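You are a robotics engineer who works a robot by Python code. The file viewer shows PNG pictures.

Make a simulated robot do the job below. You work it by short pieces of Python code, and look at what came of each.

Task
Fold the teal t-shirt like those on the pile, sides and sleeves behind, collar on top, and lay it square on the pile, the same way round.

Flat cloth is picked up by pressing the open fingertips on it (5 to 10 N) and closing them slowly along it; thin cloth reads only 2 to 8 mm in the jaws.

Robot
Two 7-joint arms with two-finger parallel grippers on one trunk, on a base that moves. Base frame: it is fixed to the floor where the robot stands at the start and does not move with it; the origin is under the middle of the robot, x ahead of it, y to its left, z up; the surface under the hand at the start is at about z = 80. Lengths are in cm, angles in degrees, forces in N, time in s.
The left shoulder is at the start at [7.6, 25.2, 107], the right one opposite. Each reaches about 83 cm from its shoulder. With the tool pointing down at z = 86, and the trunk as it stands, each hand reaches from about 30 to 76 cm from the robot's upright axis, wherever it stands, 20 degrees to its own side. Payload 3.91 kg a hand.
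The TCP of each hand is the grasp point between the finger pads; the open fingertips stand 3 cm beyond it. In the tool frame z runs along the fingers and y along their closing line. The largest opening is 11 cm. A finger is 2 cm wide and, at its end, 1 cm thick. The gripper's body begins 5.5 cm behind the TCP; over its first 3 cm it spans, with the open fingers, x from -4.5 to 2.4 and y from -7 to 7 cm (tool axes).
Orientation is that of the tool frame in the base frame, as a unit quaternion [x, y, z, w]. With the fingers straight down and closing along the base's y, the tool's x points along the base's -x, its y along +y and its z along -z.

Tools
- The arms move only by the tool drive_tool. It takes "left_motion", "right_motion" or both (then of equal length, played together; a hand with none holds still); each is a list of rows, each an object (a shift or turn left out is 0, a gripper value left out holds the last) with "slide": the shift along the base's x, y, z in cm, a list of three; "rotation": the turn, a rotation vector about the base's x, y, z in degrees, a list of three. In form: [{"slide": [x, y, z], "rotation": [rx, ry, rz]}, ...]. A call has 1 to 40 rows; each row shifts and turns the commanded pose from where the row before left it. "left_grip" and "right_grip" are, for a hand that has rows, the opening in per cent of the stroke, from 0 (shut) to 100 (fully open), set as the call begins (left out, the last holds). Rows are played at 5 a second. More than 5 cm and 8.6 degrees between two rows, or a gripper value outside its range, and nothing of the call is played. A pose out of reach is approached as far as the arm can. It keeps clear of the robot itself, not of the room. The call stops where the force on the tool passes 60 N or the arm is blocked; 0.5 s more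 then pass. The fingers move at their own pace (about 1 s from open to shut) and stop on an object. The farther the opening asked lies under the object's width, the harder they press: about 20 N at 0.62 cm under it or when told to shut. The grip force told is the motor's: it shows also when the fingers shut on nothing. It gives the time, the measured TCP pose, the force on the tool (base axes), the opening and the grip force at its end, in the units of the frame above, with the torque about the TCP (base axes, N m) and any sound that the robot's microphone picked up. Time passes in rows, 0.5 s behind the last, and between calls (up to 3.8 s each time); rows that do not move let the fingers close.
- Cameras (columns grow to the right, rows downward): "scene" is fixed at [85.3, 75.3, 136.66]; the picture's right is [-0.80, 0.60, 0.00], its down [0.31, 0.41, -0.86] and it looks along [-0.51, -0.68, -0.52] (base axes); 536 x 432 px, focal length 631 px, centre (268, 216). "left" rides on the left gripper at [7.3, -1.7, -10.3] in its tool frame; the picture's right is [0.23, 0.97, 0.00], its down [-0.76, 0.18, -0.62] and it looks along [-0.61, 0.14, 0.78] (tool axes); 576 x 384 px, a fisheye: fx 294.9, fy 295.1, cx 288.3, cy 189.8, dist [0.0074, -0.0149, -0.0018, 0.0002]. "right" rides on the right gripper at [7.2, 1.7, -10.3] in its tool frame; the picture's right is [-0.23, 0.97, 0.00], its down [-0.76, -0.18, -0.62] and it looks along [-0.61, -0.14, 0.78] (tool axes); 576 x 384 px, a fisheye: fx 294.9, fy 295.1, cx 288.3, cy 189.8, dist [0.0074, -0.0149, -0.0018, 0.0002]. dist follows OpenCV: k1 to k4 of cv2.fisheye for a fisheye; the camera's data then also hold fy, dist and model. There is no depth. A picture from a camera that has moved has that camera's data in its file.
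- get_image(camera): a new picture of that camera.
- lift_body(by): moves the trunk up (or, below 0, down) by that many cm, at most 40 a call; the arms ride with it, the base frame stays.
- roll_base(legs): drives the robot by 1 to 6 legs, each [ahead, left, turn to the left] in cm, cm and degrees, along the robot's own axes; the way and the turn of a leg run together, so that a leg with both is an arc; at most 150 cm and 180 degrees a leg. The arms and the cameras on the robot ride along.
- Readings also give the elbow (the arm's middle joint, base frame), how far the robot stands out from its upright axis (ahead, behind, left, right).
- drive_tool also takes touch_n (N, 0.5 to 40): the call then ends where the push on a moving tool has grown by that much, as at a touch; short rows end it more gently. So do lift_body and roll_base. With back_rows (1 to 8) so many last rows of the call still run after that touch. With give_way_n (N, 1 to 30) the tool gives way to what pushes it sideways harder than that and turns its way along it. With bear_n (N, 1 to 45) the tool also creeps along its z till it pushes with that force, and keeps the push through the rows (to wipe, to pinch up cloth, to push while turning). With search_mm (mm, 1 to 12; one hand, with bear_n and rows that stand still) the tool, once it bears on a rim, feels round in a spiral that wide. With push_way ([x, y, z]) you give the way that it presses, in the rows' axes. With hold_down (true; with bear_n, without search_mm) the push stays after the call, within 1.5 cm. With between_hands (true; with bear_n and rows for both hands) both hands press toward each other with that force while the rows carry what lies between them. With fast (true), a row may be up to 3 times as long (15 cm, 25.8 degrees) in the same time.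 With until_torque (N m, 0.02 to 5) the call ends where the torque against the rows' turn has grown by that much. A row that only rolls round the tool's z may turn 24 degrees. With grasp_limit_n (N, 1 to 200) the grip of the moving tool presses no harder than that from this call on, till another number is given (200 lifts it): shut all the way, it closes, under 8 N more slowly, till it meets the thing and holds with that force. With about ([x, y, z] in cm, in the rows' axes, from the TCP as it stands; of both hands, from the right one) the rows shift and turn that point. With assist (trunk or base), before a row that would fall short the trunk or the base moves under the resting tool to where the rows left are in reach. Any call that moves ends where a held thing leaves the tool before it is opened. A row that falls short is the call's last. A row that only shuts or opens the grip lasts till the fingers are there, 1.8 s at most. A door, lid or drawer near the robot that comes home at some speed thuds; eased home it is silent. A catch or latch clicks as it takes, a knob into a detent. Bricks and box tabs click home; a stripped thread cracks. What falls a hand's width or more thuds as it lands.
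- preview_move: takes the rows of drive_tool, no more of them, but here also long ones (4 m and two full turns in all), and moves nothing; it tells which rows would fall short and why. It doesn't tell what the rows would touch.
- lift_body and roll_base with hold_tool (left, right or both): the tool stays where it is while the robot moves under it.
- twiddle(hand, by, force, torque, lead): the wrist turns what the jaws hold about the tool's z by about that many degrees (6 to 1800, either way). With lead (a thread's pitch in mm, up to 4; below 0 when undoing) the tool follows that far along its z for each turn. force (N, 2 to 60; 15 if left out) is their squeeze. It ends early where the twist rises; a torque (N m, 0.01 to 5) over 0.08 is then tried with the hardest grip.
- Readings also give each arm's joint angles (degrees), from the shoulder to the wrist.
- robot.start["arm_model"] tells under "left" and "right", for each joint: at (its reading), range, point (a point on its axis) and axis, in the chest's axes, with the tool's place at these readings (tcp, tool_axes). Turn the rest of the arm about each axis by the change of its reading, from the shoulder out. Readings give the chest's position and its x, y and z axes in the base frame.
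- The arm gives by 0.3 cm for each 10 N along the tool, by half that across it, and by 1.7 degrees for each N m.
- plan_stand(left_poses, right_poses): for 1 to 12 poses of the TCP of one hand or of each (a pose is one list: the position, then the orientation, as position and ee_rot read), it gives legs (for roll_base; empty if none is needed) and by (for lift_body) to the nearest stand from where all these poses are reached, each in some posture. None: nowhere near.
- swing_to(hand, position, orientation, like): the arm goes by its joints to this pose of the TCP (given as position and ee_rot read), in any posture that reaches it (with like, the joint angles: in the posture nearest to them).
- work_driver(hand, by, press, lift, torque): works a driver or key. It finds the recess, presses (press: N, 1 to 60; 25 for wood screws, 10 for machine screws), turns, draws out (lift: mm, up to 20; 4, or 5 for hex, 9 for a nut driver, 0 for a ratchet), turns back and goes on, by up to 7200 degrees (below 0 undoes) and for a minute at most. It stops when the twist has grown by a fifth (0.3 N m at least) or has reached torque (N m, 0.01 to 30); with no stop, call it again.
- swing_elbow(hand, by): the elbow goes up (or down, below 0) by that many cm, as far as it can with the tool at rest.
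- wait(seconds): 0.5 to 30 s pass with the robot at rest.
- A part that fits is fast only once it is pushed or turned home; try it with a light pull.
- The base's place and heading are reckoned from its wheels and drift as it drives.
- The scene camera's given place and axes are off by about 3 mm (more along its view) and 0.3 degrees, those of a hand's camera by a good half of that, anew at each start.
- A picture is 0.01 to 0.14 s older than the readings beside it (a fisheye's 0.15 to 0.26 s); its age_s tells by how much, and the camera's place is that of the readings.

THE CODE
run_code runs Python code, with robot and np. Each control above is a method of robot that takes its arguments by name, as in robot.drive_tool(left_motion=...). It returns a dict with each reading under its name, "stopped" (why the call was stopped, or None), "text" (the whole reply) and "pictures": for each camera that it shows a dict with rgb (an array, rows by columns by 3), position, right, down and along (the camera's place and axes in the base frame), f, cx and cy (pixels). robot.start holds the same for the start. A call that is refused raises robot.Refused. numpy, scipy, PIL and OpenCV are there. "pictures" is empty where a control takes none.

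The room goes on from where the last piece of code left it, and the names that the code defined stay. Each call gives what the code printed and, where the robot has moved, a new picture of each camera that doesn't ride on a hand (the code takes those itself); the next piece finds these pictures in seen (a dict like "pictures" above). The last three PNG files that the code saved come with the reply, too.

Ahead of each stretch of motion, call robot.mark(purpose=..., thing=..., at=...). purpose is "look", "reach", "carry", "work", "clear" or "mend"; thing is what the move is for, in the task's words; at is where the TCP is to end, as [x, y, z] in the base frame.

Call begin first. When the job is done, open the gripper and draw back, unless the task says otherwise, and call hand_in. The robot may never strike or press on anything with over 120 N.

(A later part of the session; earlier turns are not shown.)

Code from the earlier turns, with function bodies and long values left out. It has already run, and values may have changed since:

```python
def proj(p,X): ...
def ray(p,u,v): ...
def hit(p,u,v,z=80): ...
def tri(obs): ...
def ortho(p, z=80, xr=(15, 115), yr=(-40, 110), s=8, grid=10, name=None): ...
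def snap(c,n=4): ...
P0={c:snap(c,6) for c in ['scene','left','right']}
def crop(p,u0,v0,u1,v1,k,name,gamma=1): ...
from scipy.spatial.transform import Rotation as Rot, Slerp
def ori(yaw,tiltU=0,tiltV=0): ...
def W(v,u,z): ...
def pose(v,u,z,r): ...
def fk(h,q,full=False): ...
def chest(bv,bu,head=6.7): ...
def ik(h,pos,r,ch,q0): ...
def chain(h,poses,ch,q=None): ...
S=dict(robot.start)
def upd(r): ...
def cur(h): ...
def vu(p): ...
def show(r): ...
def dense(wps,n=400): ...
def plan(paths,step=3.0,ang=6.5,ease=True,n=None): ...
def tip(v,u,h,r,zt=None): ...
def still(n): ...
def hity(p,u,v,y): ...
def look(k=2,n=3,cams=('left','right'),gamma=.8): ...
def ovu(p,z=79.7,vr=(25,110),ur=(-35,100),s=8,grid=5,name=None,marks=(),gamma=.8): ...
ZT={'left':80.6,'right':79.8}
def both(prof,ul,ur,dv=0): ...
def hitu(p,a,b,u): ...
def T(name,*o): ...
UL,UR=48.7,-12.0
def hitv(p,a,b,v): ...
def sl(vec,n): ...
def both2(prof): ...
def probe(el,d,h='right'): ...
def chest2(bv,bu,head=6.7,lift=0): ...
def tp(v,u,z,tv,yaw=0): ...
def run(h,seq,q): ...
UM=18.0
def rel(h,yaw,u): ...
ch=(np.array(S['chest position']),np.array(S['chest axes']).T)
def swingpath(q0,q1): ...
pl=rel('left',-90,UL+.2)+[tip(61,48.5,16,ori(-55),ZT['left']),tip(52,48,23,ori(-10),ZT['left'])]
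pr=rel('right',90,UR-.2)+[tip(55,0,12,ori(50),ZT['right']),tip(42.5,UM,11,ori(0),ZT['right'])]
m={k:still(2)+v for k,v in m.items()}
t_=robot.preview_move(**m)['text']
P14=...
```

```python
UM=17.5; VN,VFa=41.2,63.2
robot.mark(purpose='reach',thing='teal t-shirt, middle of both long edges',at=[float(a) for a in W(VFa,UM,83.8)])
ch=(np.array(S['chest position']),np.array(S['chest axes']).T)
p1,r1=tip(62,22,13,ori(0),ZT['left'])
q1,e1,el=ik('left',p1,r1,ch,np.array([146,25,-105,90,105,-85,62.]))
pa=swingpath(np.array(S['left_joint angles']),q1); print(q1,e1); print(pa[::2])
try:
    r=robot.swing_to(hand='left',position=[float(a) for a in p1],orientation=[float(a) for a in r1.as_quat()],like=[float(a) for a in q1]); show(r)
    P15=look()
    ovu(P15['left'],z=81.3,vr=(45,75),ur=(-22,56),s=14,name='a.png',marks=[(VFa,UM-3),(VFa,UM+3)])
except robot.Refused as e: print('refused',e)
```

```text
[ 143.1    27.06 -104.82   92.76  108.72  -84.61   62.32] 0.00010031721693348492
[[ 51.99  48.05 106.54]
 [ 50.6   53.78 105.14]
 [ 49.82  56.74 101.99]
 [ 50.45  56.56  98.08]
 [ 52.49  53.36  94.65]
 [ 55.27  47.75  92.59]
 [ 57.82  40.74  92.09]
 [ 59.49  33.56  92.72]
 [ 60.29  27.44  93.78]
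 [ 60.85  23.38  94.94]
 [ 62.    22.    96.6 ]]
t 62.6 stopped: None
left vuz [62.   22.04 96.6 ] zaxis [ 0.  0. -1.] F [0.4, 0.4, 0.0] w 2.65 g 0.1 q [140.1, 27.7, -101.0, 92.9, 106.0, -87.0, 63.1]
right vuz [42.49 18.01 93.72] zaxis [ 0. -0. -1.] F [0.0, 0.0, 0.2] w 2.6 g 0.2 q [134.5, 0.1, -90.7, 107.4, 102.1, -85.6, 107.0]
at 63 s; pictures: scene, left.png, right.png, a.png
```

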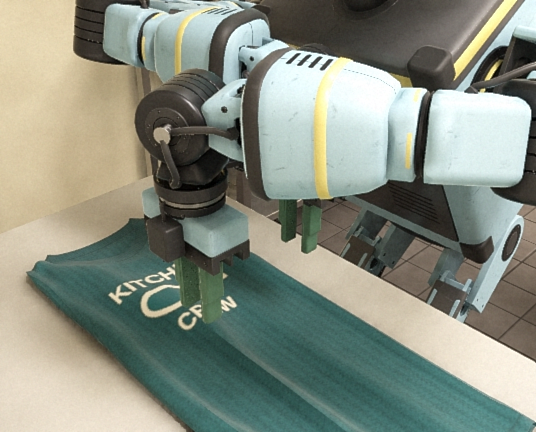

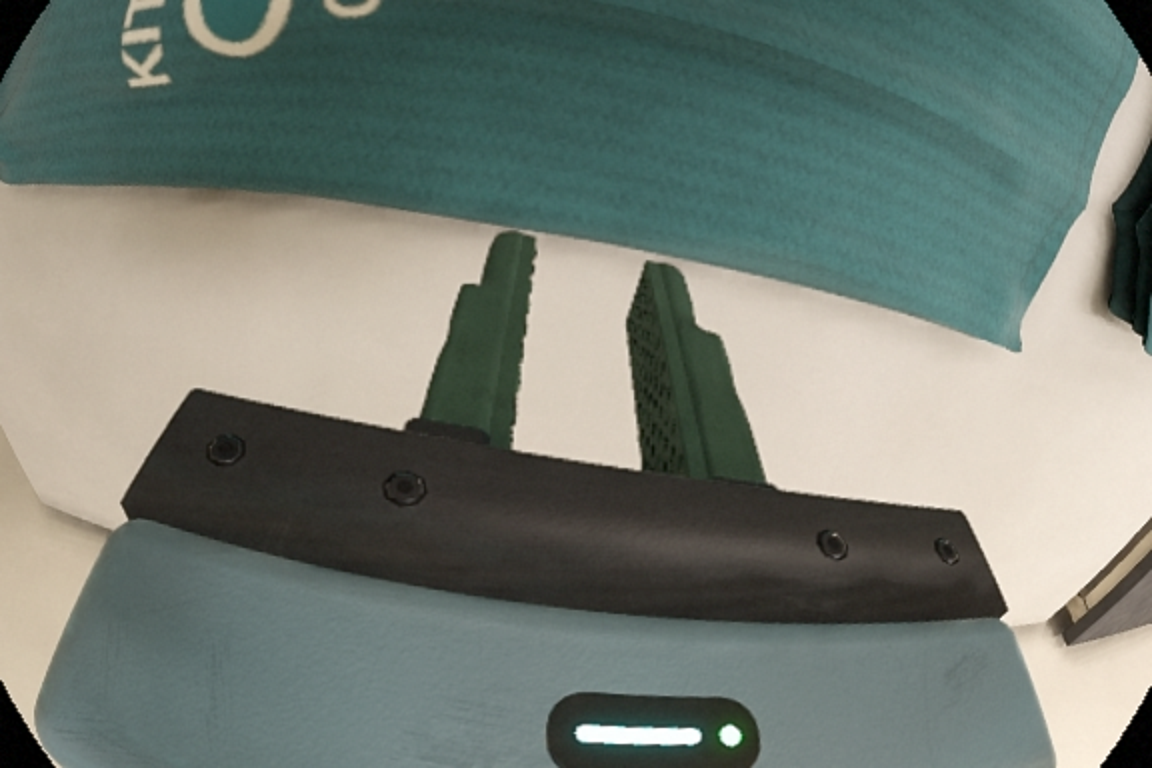

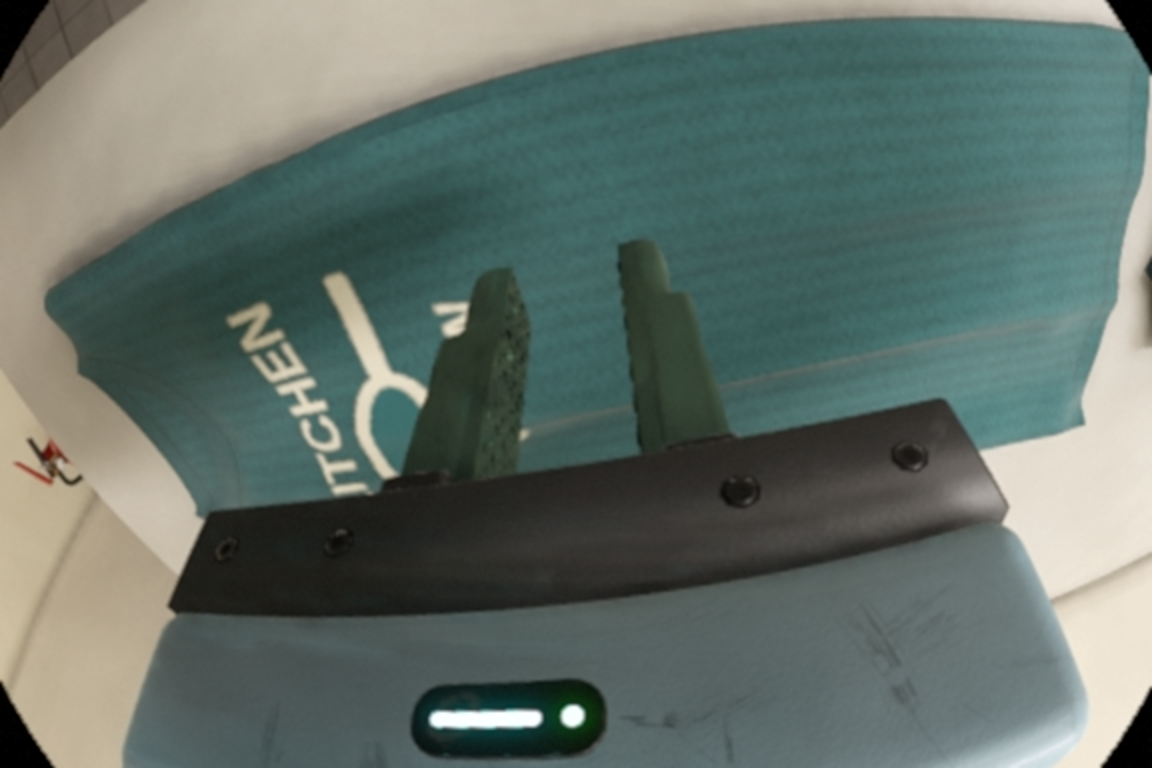

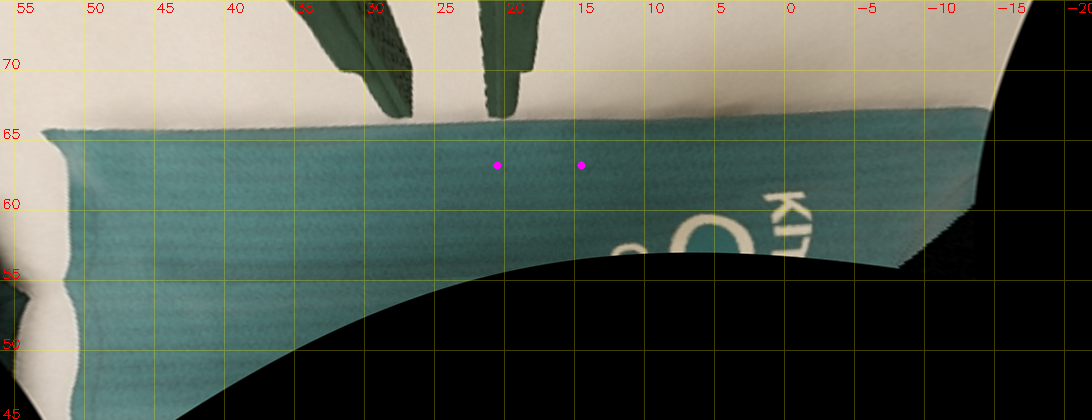

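```python
VN,VFa=41.3,63.3; UN,UF=17.3,17.9; YW=1.2
paths={'left':[cur('left'),tip(VFa,UF+.5,6,ori(YW),ZT['left']),tip(VFa,UF,1.5,ori(YW),ZT['left'])],'right':[cur('right'),tip(VN,UN,6,ori(YW),ZT['right']),tip(VN,UN,1.5,ori(YW),ZT['right'])]}
m=plan(paths,step=2.4); t_=robot.preview_move(**m)['text']; print(t_)
show(robot.drive_tool(**m,left_grip=55,right_grip=55))
r=robot.drive_tool(left_motion=still(9),right_motion=still(9),bear_n=8); show(r); print(r['left_wrist_torque'],r['right_wrist_torque'])
P16=look()
```

```text
every row is in reach
t 64.5 stopped: None
left vuz [63.31 17.9  85.08] zaxis [-0. -0. -1.] F [0.0, 0.3, 0.1] w 6.05 g 0.1 q [129.6, 20.1, -105.9, 87.5, 98.3, -77.3, 66.6]
right vuz [41.3  17.25 84.41] zaxis [-0.  0. -1.] F [0.2, -0.2, 0.2] w 6.09 g 0.1 q [126.4, -0.2, -99.6, 111.2, 91.0, -79.2, 109.7]
t 66.5 stopped: None
left vuz [63.32 17.86 83.71] zaxis [ 0. -0. -1.] F [1.3, 0.5, 8.0] w 6.03 g 0.1 q [128.2, 20.0, -106.3, 87.3, 96.8, -76.1, 66.9]
right vuz [41.28 17.26 83.13] zaxis [-0.  0. -1.] F [1.3, -1.2, 8.5] w 6.09 g 0.0 q [125.1, -0.4, -101.0, 110.8, 89.3, -78.5, 109.9]
[-0.05, -0.04, 0.01] [-0.08, -0.02, 0.0]
at 67 s; pictures: scene, left.png, right.png
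```

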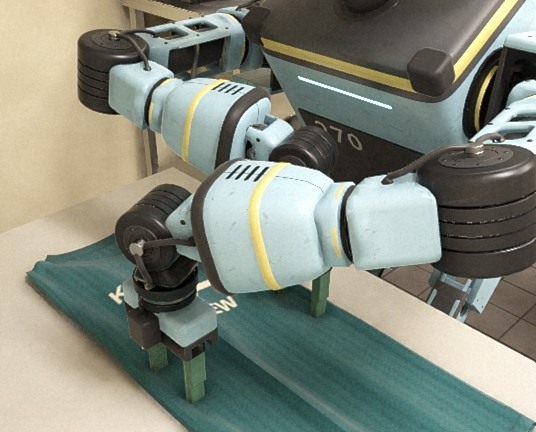

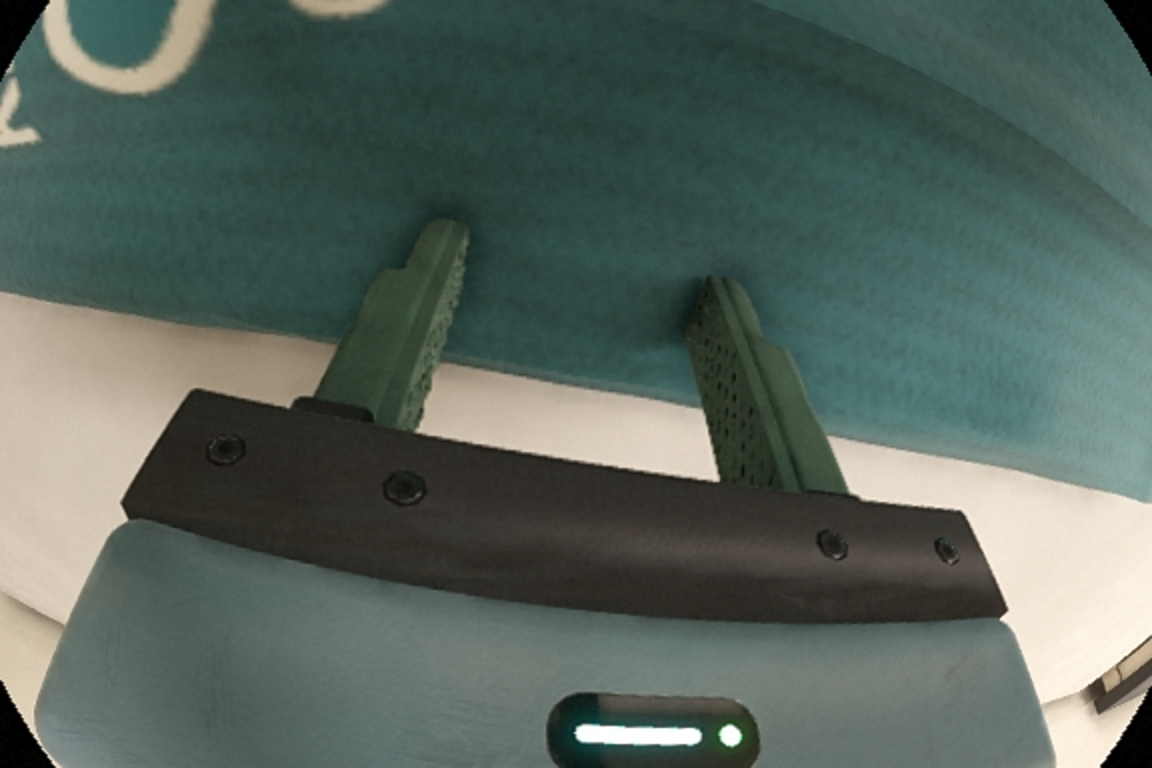

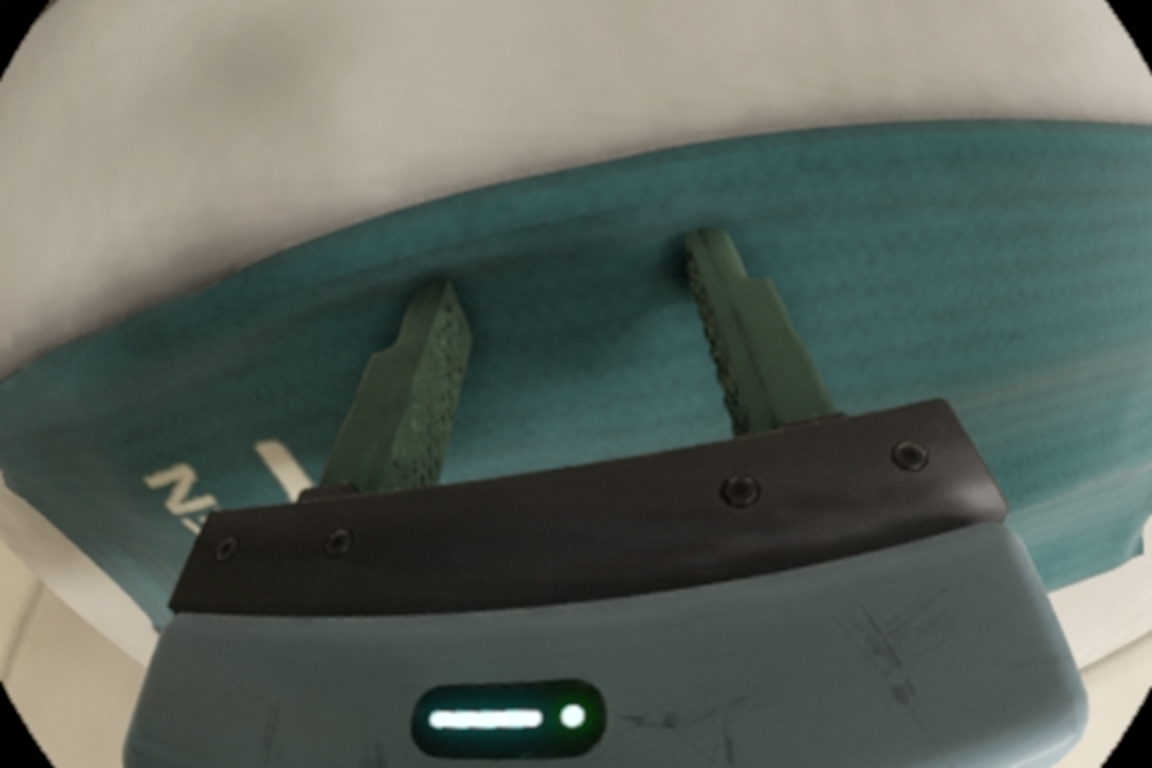

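```python
r=robot.drive_tool(left_motion=still(18),right_motion=still(18),bear_n=8,left_grip=0,right_grip=0,grasp_limit_n=7.5); show(r)
P17=look(n=1); P17['scene']=snap('scene',3); crop(P17['scene'],0,200,400,432,3,'a.png',.7)
```

```text
t 74.7 stopped: None
left vuz [63.27 17.83 83.73] zaxis [ 0.  0. -1.] F [0.6, 0.0, 8.1] w 1.05 g 5.9 q [127.7, 20.0, -105.7, 87.2, 96.5, -76.7, 66.9]
right vuz [41.2  17.28 83.18] zaxis [ 0.    0.01 -1.  ] F [0.3, -1.2, 7.9] w 1.11 g 6.0 q [124.9, -0.4, -100.7, 111.2, 88.6, -78.6, 110.3]
at 75 s; pictures: scene, left.png, right.png, a.png
```

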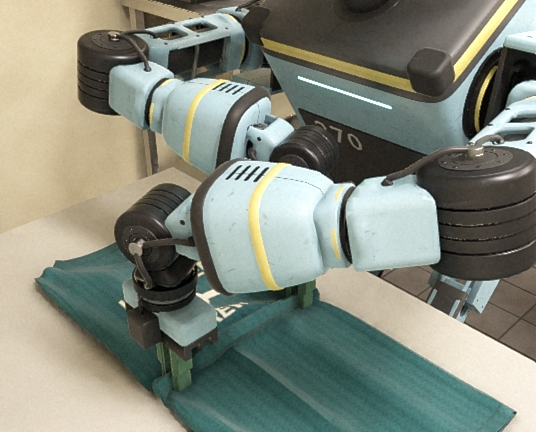

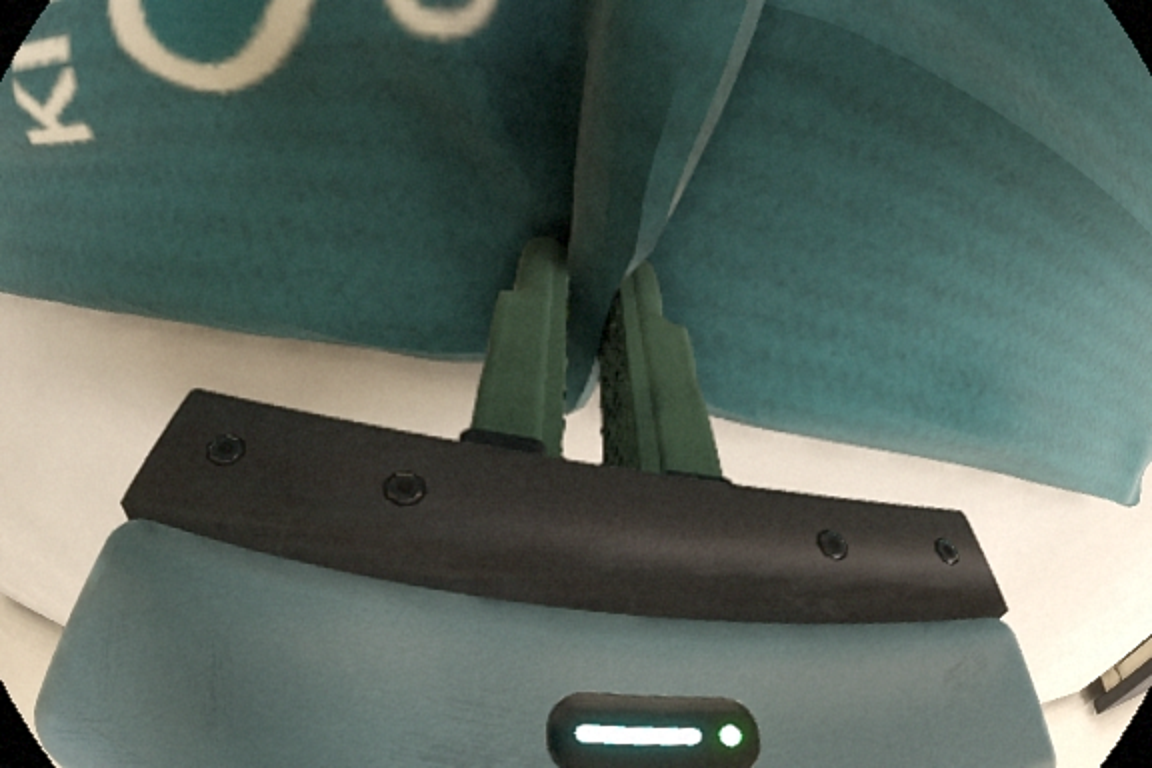

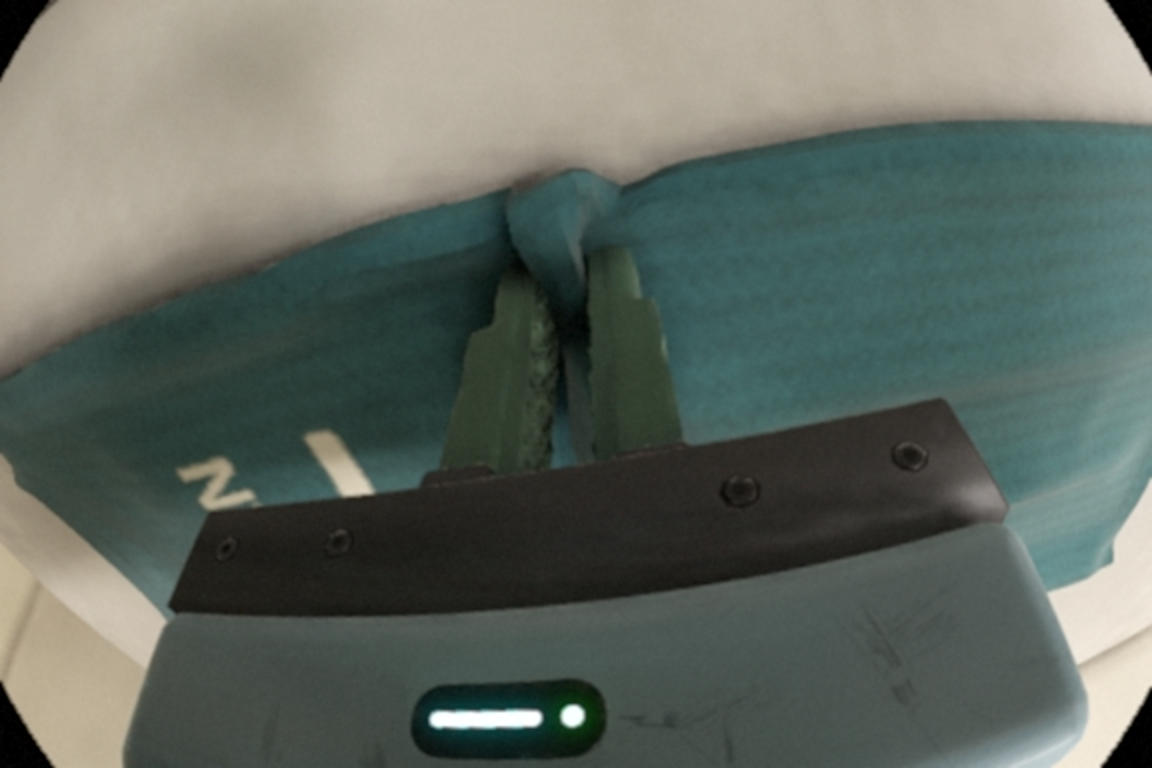

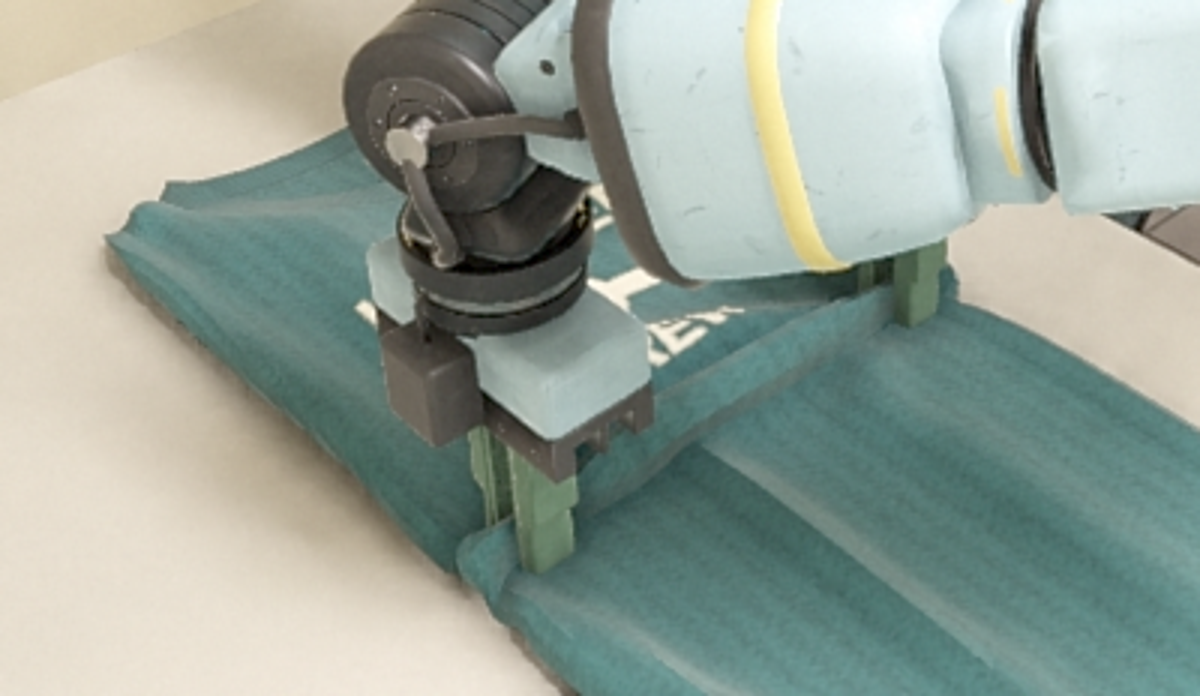

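```python
robot.mark(purpose='work',thing='teal t-shirt, fold the lower half behind by lifting its middle',at=[float(a) for a in W(40,-3,121)])
def pair(vc,uc,z,tl,tr,yaw=YW,sp=22.3,dz=0.7):
    """centre of the two fingertips; z is the right hand's told tip height"""
    c,s=np.cos(np.radians(yaw)),np.sin(np.radians(yaw))
    def one(v,u,z,t):
        r=Rot.from_euler('z',yaw,degrees=True)*ori(0,0,-t); return W(v,u,z)-r.apply([0,0,3.]),r
    return one(vc+c*sp/2,uc+s*sp/2,z+dz,tl),one(vc-c*sp/2,uc-s*sp/2,z,tr)
def pp(seq,**k):
    ps=[pair(*s,**k) for s in seq]
    return {'left':[cur('left')]+[p[0] for p in ps],'right':[cur('right')]+[p[1] for p in ps]}
m=plan(pp([(52.25,16.5,83,0,0),(51.8,9,91.5,15,0),(51,-2.5,102.5,35,0)]),step=2.0,ang=5)
m={k:still(2)+v for k,v in m.items()}
t_=robot.preview_move(**m)['text']; print(t_)
if 'every row' in t_:
    r=robot.drive_tool(**m,left_grip=0,right_grip=0,grasp_limit_n=200); show(r)
    P18=look(n=1); P18['scene']=snap('scene',3); crop(P18['scene'],0,0,536,432,2,'a.png',.7)
```

```text
right hand would fall short: row 16, 17, 18, 19, 20 (row 16: the arm would meet the robot's body; short by 1.4 cm and 0.0 degrees; another posture of the arm reaches the last pose; with assist the robot looks for a place from which the rows are in reach)
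at 75 s; pictures: scene
```

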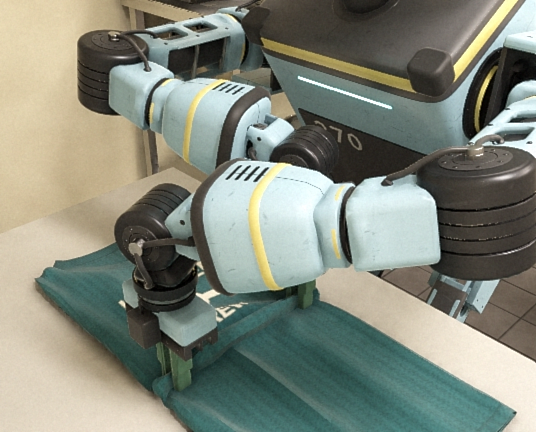

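```python
for seq in ([(52.25,16.5,83,0,0),(52.25,9,91.5,15,0),(52.25,-2.5,102.5,35,0)],[(52.25,16.5,83,0,0),(52.25,10,90.5,14,0),(52.25,2,98,28,0)],[(52.25,16.5,83,0,0),(52.25,10.5,90,14,0),(52.25,4.5,95.5,25,0)]):
    m=plan(pp(seq),step=2.0,ang=5); print(len(m['left_motion']),robot.preview_move(**m)['text'])
```

```text
18 every row is in reach
15 every row is in reach
13 every row is in reach
at 75 s; pictures: scene
```

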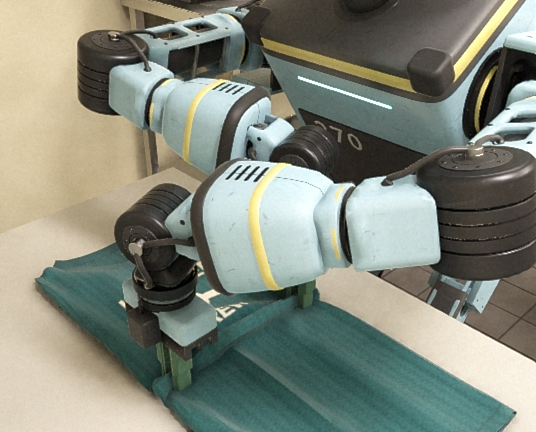

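```python
m=plan(pp([(52.25,16.5,83,0,0),(52.25,9.5,91,15,0),(52.25,0,100.5,35,0)]),step=2.0,ang=5)
m={k:still(2)+v for k,v in m.items()}
t_=robot.preview_move(**m)['text']; print(t_)
if 'every row' in t_:
    r=robot.drive_tool(**m,left_grip=0,right_grip=0,grasp_limit_n=200); show(r)
    P18=look(n=1); P18['scene']=snap('scene',3); crop(P18['scene'],0,0,536,432,2,'a.png',.7)
```

```text
every row is in reach
t 78.8 stopped: None
left vuz [ 63.36   1.93 103.21] zaxis [ 0.07 -0.57 -0.82] F [-0.2, 0.1, 0.1] w 0.71 g 12.8 q [130.8, 12.2, -83.1, 78.1, 110.7, -68.2, 66.7]
right vuz [ 41.2   -0.25 103.16] zaxis [-0.01 -0.   -1.  ] F [0.1, -0.1, -0.7] w 0.71 g 13.6 q [141.4, 32.7, -78.9, 129.2, 117.3, -95.9, 98.5]
at 79 s; pictures: scene, left.png, right.png, a.png
```

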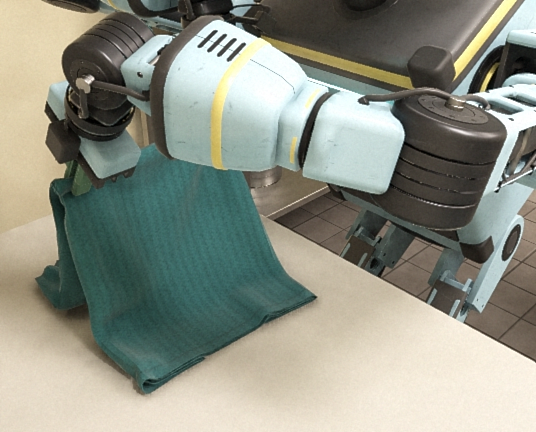

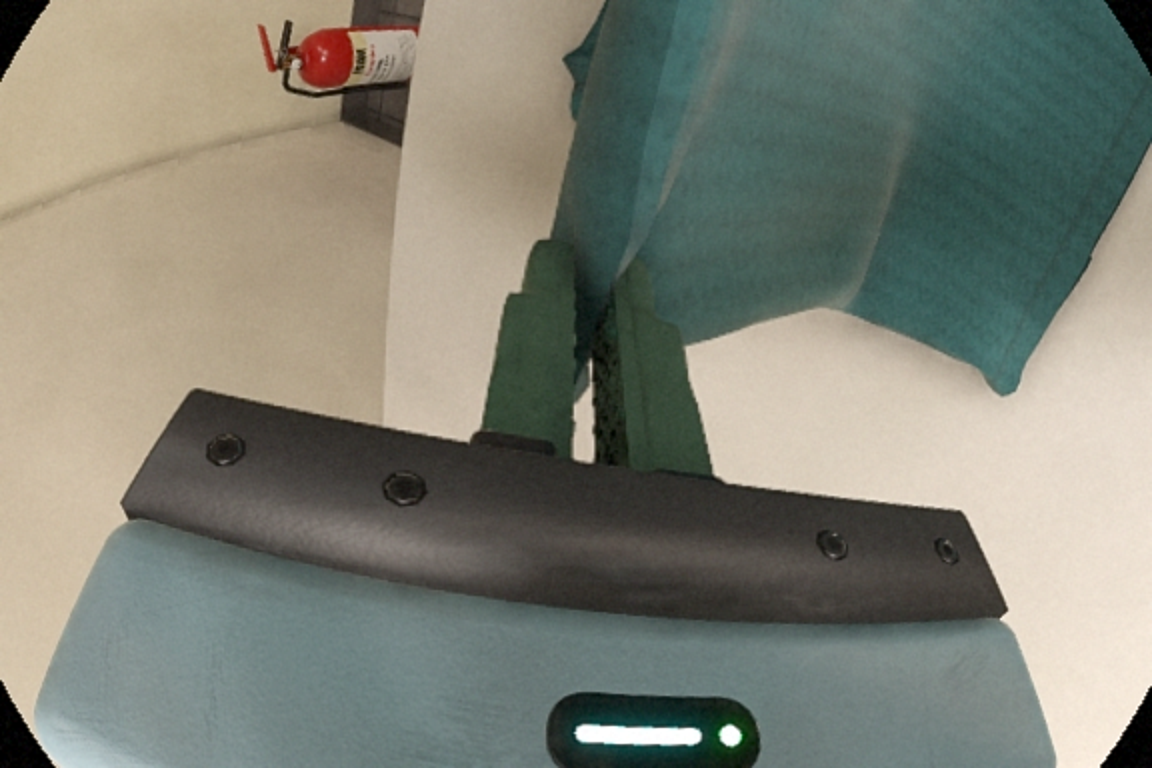

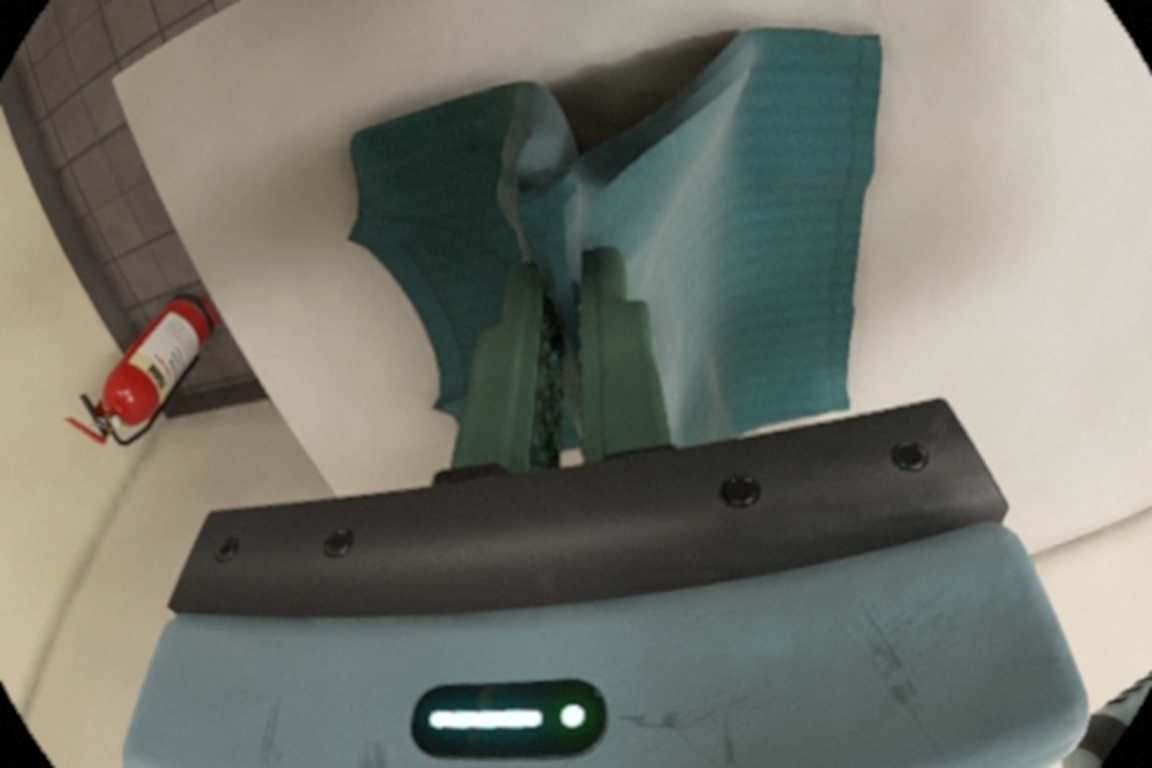

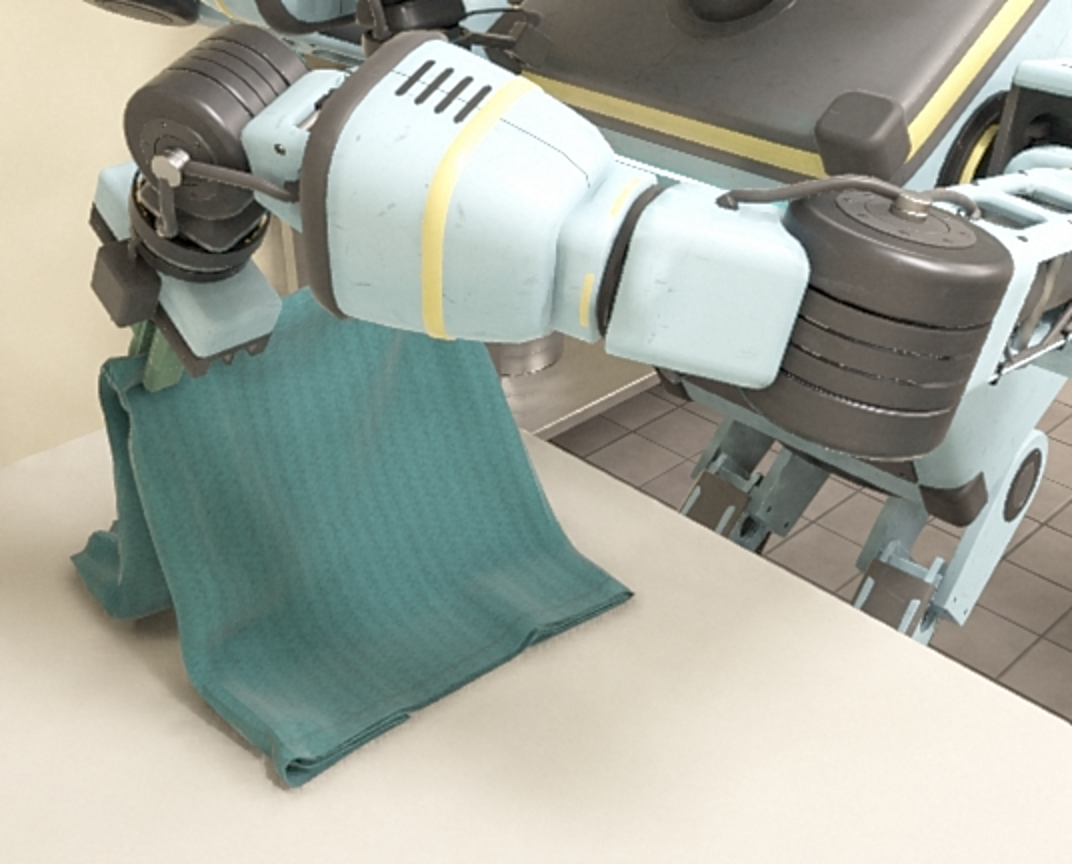

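```python
r=robot.lift_body(by=17); show(r); print(r['text'])
P19=look(n=1); P19['scene']=snap('scene',3); crop(P19['scene'],0,0,536,432,2,'a.png',.7)
```

```text
t 82.0 stopped: None
left vuz [ 63.53   1.99 119.94] zaxis [ 0.07 -0.57 -0.82] F [-0.5, 0.1, -0.2] w 0.71 g 12.7 q [93.6, -0.2, -54.0, 57.9, 84.8, -87.7, 55.3]
right vuz [ 41.34  -0.26 119.94] zaxis [-0.01 -0.   -1.  ] F [1.0, -0.2, -0.6] w 0.71 g 13.7 q [109.5, 31.3, -74.6, 119.3, 108.2, -103.6, 90.4]
t: 82.0
left_position: [62.86, 9.39, 119.94]
left_ee_rot: [-0.063, 0.952, -0.3, 0.019]
left_wrist_force: [-0.5, 0.1, -0.2]
left_wrist_torque: [0.06, -0.03, 0.05]
left_grip_width: 0.71
left_grasp_force: 12.7
left_joint angles: [93.6, -0.2, -54.0, 57.9, 84.8, -87.7, 55.3]
left_elbow: [38.89, 37.49, 123.29]
right_position: [41.09, 4.57, 119.94]
right_ee_rot: [-0.068, 0.998, -0.001, -0.003]
right_wrist_force: [1.0, -0.2, -0.6]
right_wrist_torque: [0.03, 0.1, -0.02]
right_grip_width: 0.71
right_grasp_force: 13.7
right_joint angles: [109.5, 31.3, -74.6, 119.3, 108.2, -103.6, 90.4]
right_elbow: [42.4, -25.21, 130.99]
trunk travel left (down, up): [-50.4, 1.1]
robot x, y, heading: [7.03, 10.85, 6.6]
stands out: [60.0, 28.0, 32.0, 47.0]
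chest position: [6.71, 10.93, 125.41]
chest axes: [[0.9786, 0.1155, -0.17], [-0.1172, 0.9931, 0.0], [0.1689, 0.0199, 0.9854]]
at 83 s; pictures: scene, left.png, right.png, a.png
```

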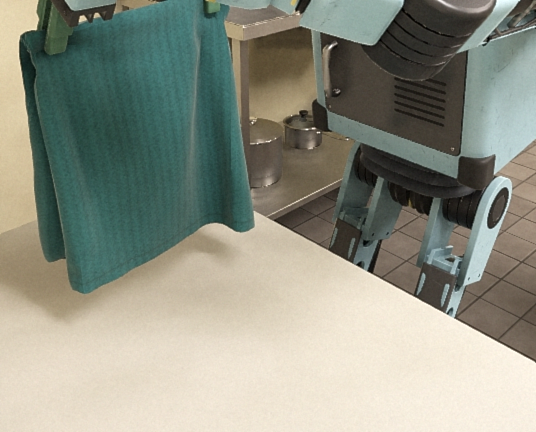

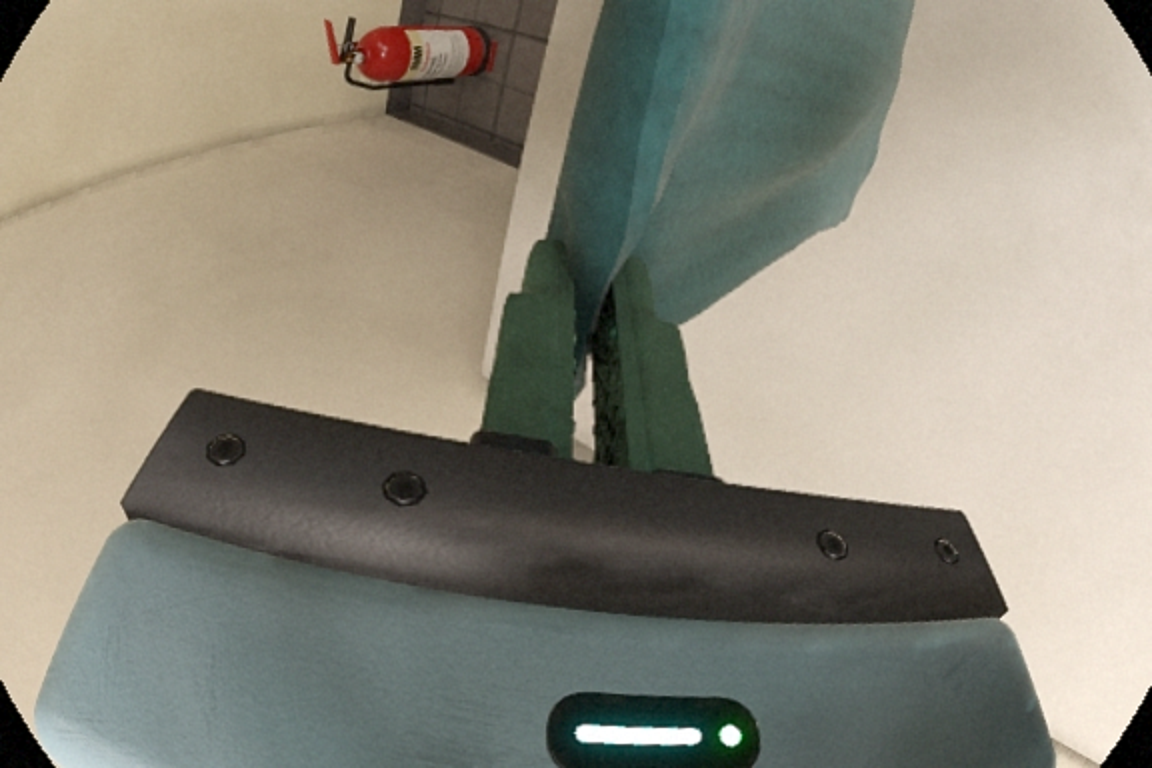

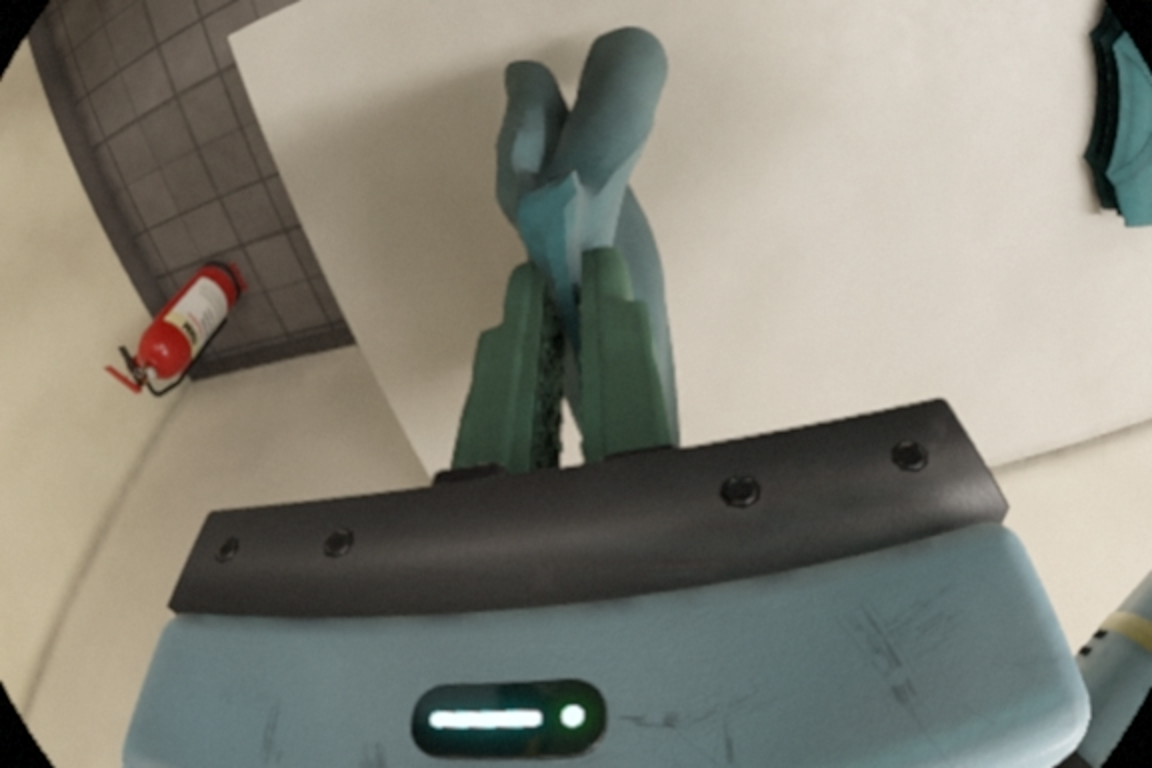

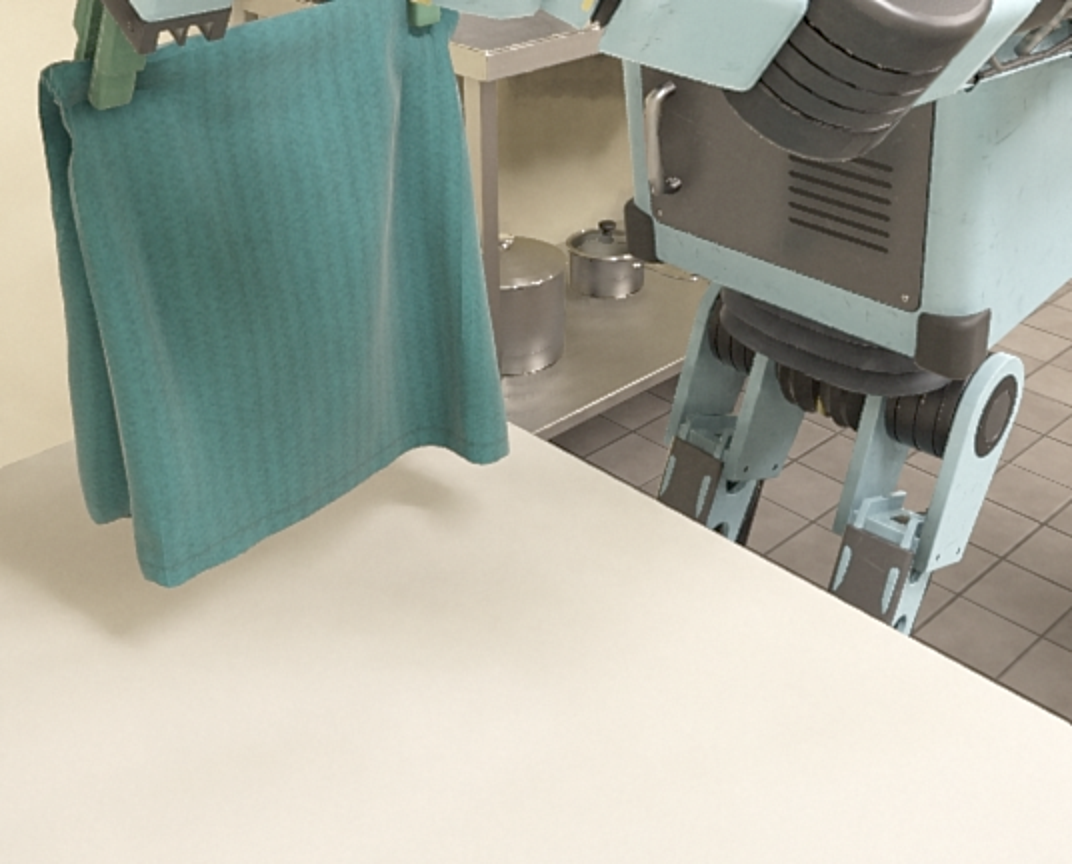

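```python
T('near hem corner',(P19['scene'],497,460),(P19['right'],632,28))
T('far hem corner',(P19['scene'],178,584),(P19['left'],848,217))
T('near shoulder?',(P19['scene'],497,460),(P19['right'],525,62))
print('far shoulder',hitv(P19['scene'],100/2,523/2,67.3),'hem mid',hitv(P19['scene'],330/2,505/2,52),hitv(P19['scene'],420/2,447/2,44))
lay=[(47,50,117,55,5),(46.8,57,114.5,52,8),(46.6,63.5,110,48,10),(46.3,73.5,102,40,14),(45.9,82.5,94,30,18),(45.7,87,89.5,25,20),(45.7,88,88,24,22),(45.7,90,91,20,18)]
for db,sh in [(0,66),(0,69),(3,66),(3,69),(3,72),(5,69)]:
    seq=[(v+db,u-sh,z,a,b) for v,u,z,a,b in lay]
    m=plan(pp(seq,yaw=2.2),step=3.5,ang=7); print(db,sh,len(m['left_motion']),robot.preview_move(**m)['text'])
```

```text
near hem corner [38.51  3.97 84.56] [0.72 0.72]
far hem corner [65.94  3.45 87.04] [0.2 0.2]
near shoulder? [37.47 -2.22 81.78] [2.65 2.65]
far shoulder [67.3  -4.12 88.57] hem mid [52.   -0.29 84.66] [44.    0.36 86.48]
0 66 22 right hand would fall short: row 20 (row 20: the arm would meet the robot's body; short by 3.0 cm and 2.0 degrees; no clear posture reaches the last pose from here; it does with the base 7.1 cm ahead and 7.1 to the left; it does with the tool turned by [9.0, 12.0, -3.0] degrees about the base axes; with assist the robot looks for a place from which the rows are in reach)
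0 69 26 every row is in reach
3 66 22 right hand would fall short: row 20 (row 20: the arm would meet the robot's body; short by 2.3 cm and 2.0 degrees; no clear posture reaches the last pose from here; it does with the base 7.1 cm ahead and 7.1 to the left; it does with the tool turned by [9.0, 12.0, -3.0] degrees about the base axes; with assist the robot looks for a place from which the rows are in reach)
3 69 25 left hand would fall short: row 5 (row 5: the arm would meet the robot's body; short by 1.1 cm and 2.0 degrees; another posture of the arm reaches the last pose; with assist the robot looks for a place from which the rows are in reach)
3 72 29 left hand would fall short: row 4, 5, 6, 7 (row 4: the arm would meet the robot's body; short by 1.7 cm and 1.0 degrees; another posture of the arm reaches the last pose; with assist the robot looks for a place from which the rows are in reach)
5 69 25 left hand would fall short: row 4, 5 (row 4: the arm would meet the robot's body; short by 2.6 cm and 3.0 degrees; another posture of the arm reaches the last pose; with assist the robot looks for a place from which the rows are in reach)
at 83 s; pictures: scene
```

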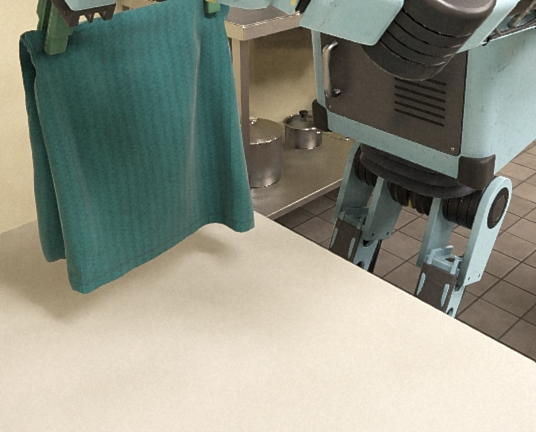

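```python
robot.mark(purpose='carry',thing='folded teal t-shirt, onto the pile',at=[float(a) for a in W(34.6,88.5,90.7)])
m=plan(pp([(47,-18,117.5,55,5)],yaw=2.2),step=2.2,ang=5)
t_=robot.preview_move(**m)['text']; print(t_)
if 'every row' in t_:
    show(robot.drive_tool(**m))
    r=robot.roll_base(legs=[[0,69,0]]); show(r); print(r['robot x, y, heading'])
    P20=look(n=2); P20['scene']=snap('scene',3); crop(P20['scene'],0,0,536,432,2,'a.png',.7)
```

```text
every row is in reach
t 86.0 stopped: None
left vuz [ 57.85 -15.16 120.11] zaxis [ 0.13 -0.81 -0.57] F [-0.3, -0.3, -0.5] w 0.71 g 12.1 q [86.5, -15.7, -52.1, 56.9, 78.6, -65.4, 62.5]
right vuz [ 35.68 -18.23 120.63] zaxis [ 0.01 -0.08 -1.  ] F [0.0, -0.1, -0.5] w 0.71 g 13.6 q [116.6, 65.6, -76.0, 136.1, 115.0, -109.3, 72.1]
t 92.5 stopped: None
left vuz [ 58.02  53.77 120.25] zaxis [ 0.13 -0.81 -0.57] F [0.1, 0.6, -0.2] w 0.71 g 12.7 q [86.6, -15.8, -52.0, 56.9, 78.6, -65.4, 62.5]
right vuz [ 35.87  50.63 120.67] zaxis [ 0.01 -0.09 -1.  ] F [0.0, -0.4, -0.6] w 0.71 g 13.7 q [116.7, 65.5, -76.0, 136.0, 115.0, -109.3, 72.2]
[-0.75, 79.35, 6.7]
at 94 s; pictures: scene, left.png, right.png, a.png
```

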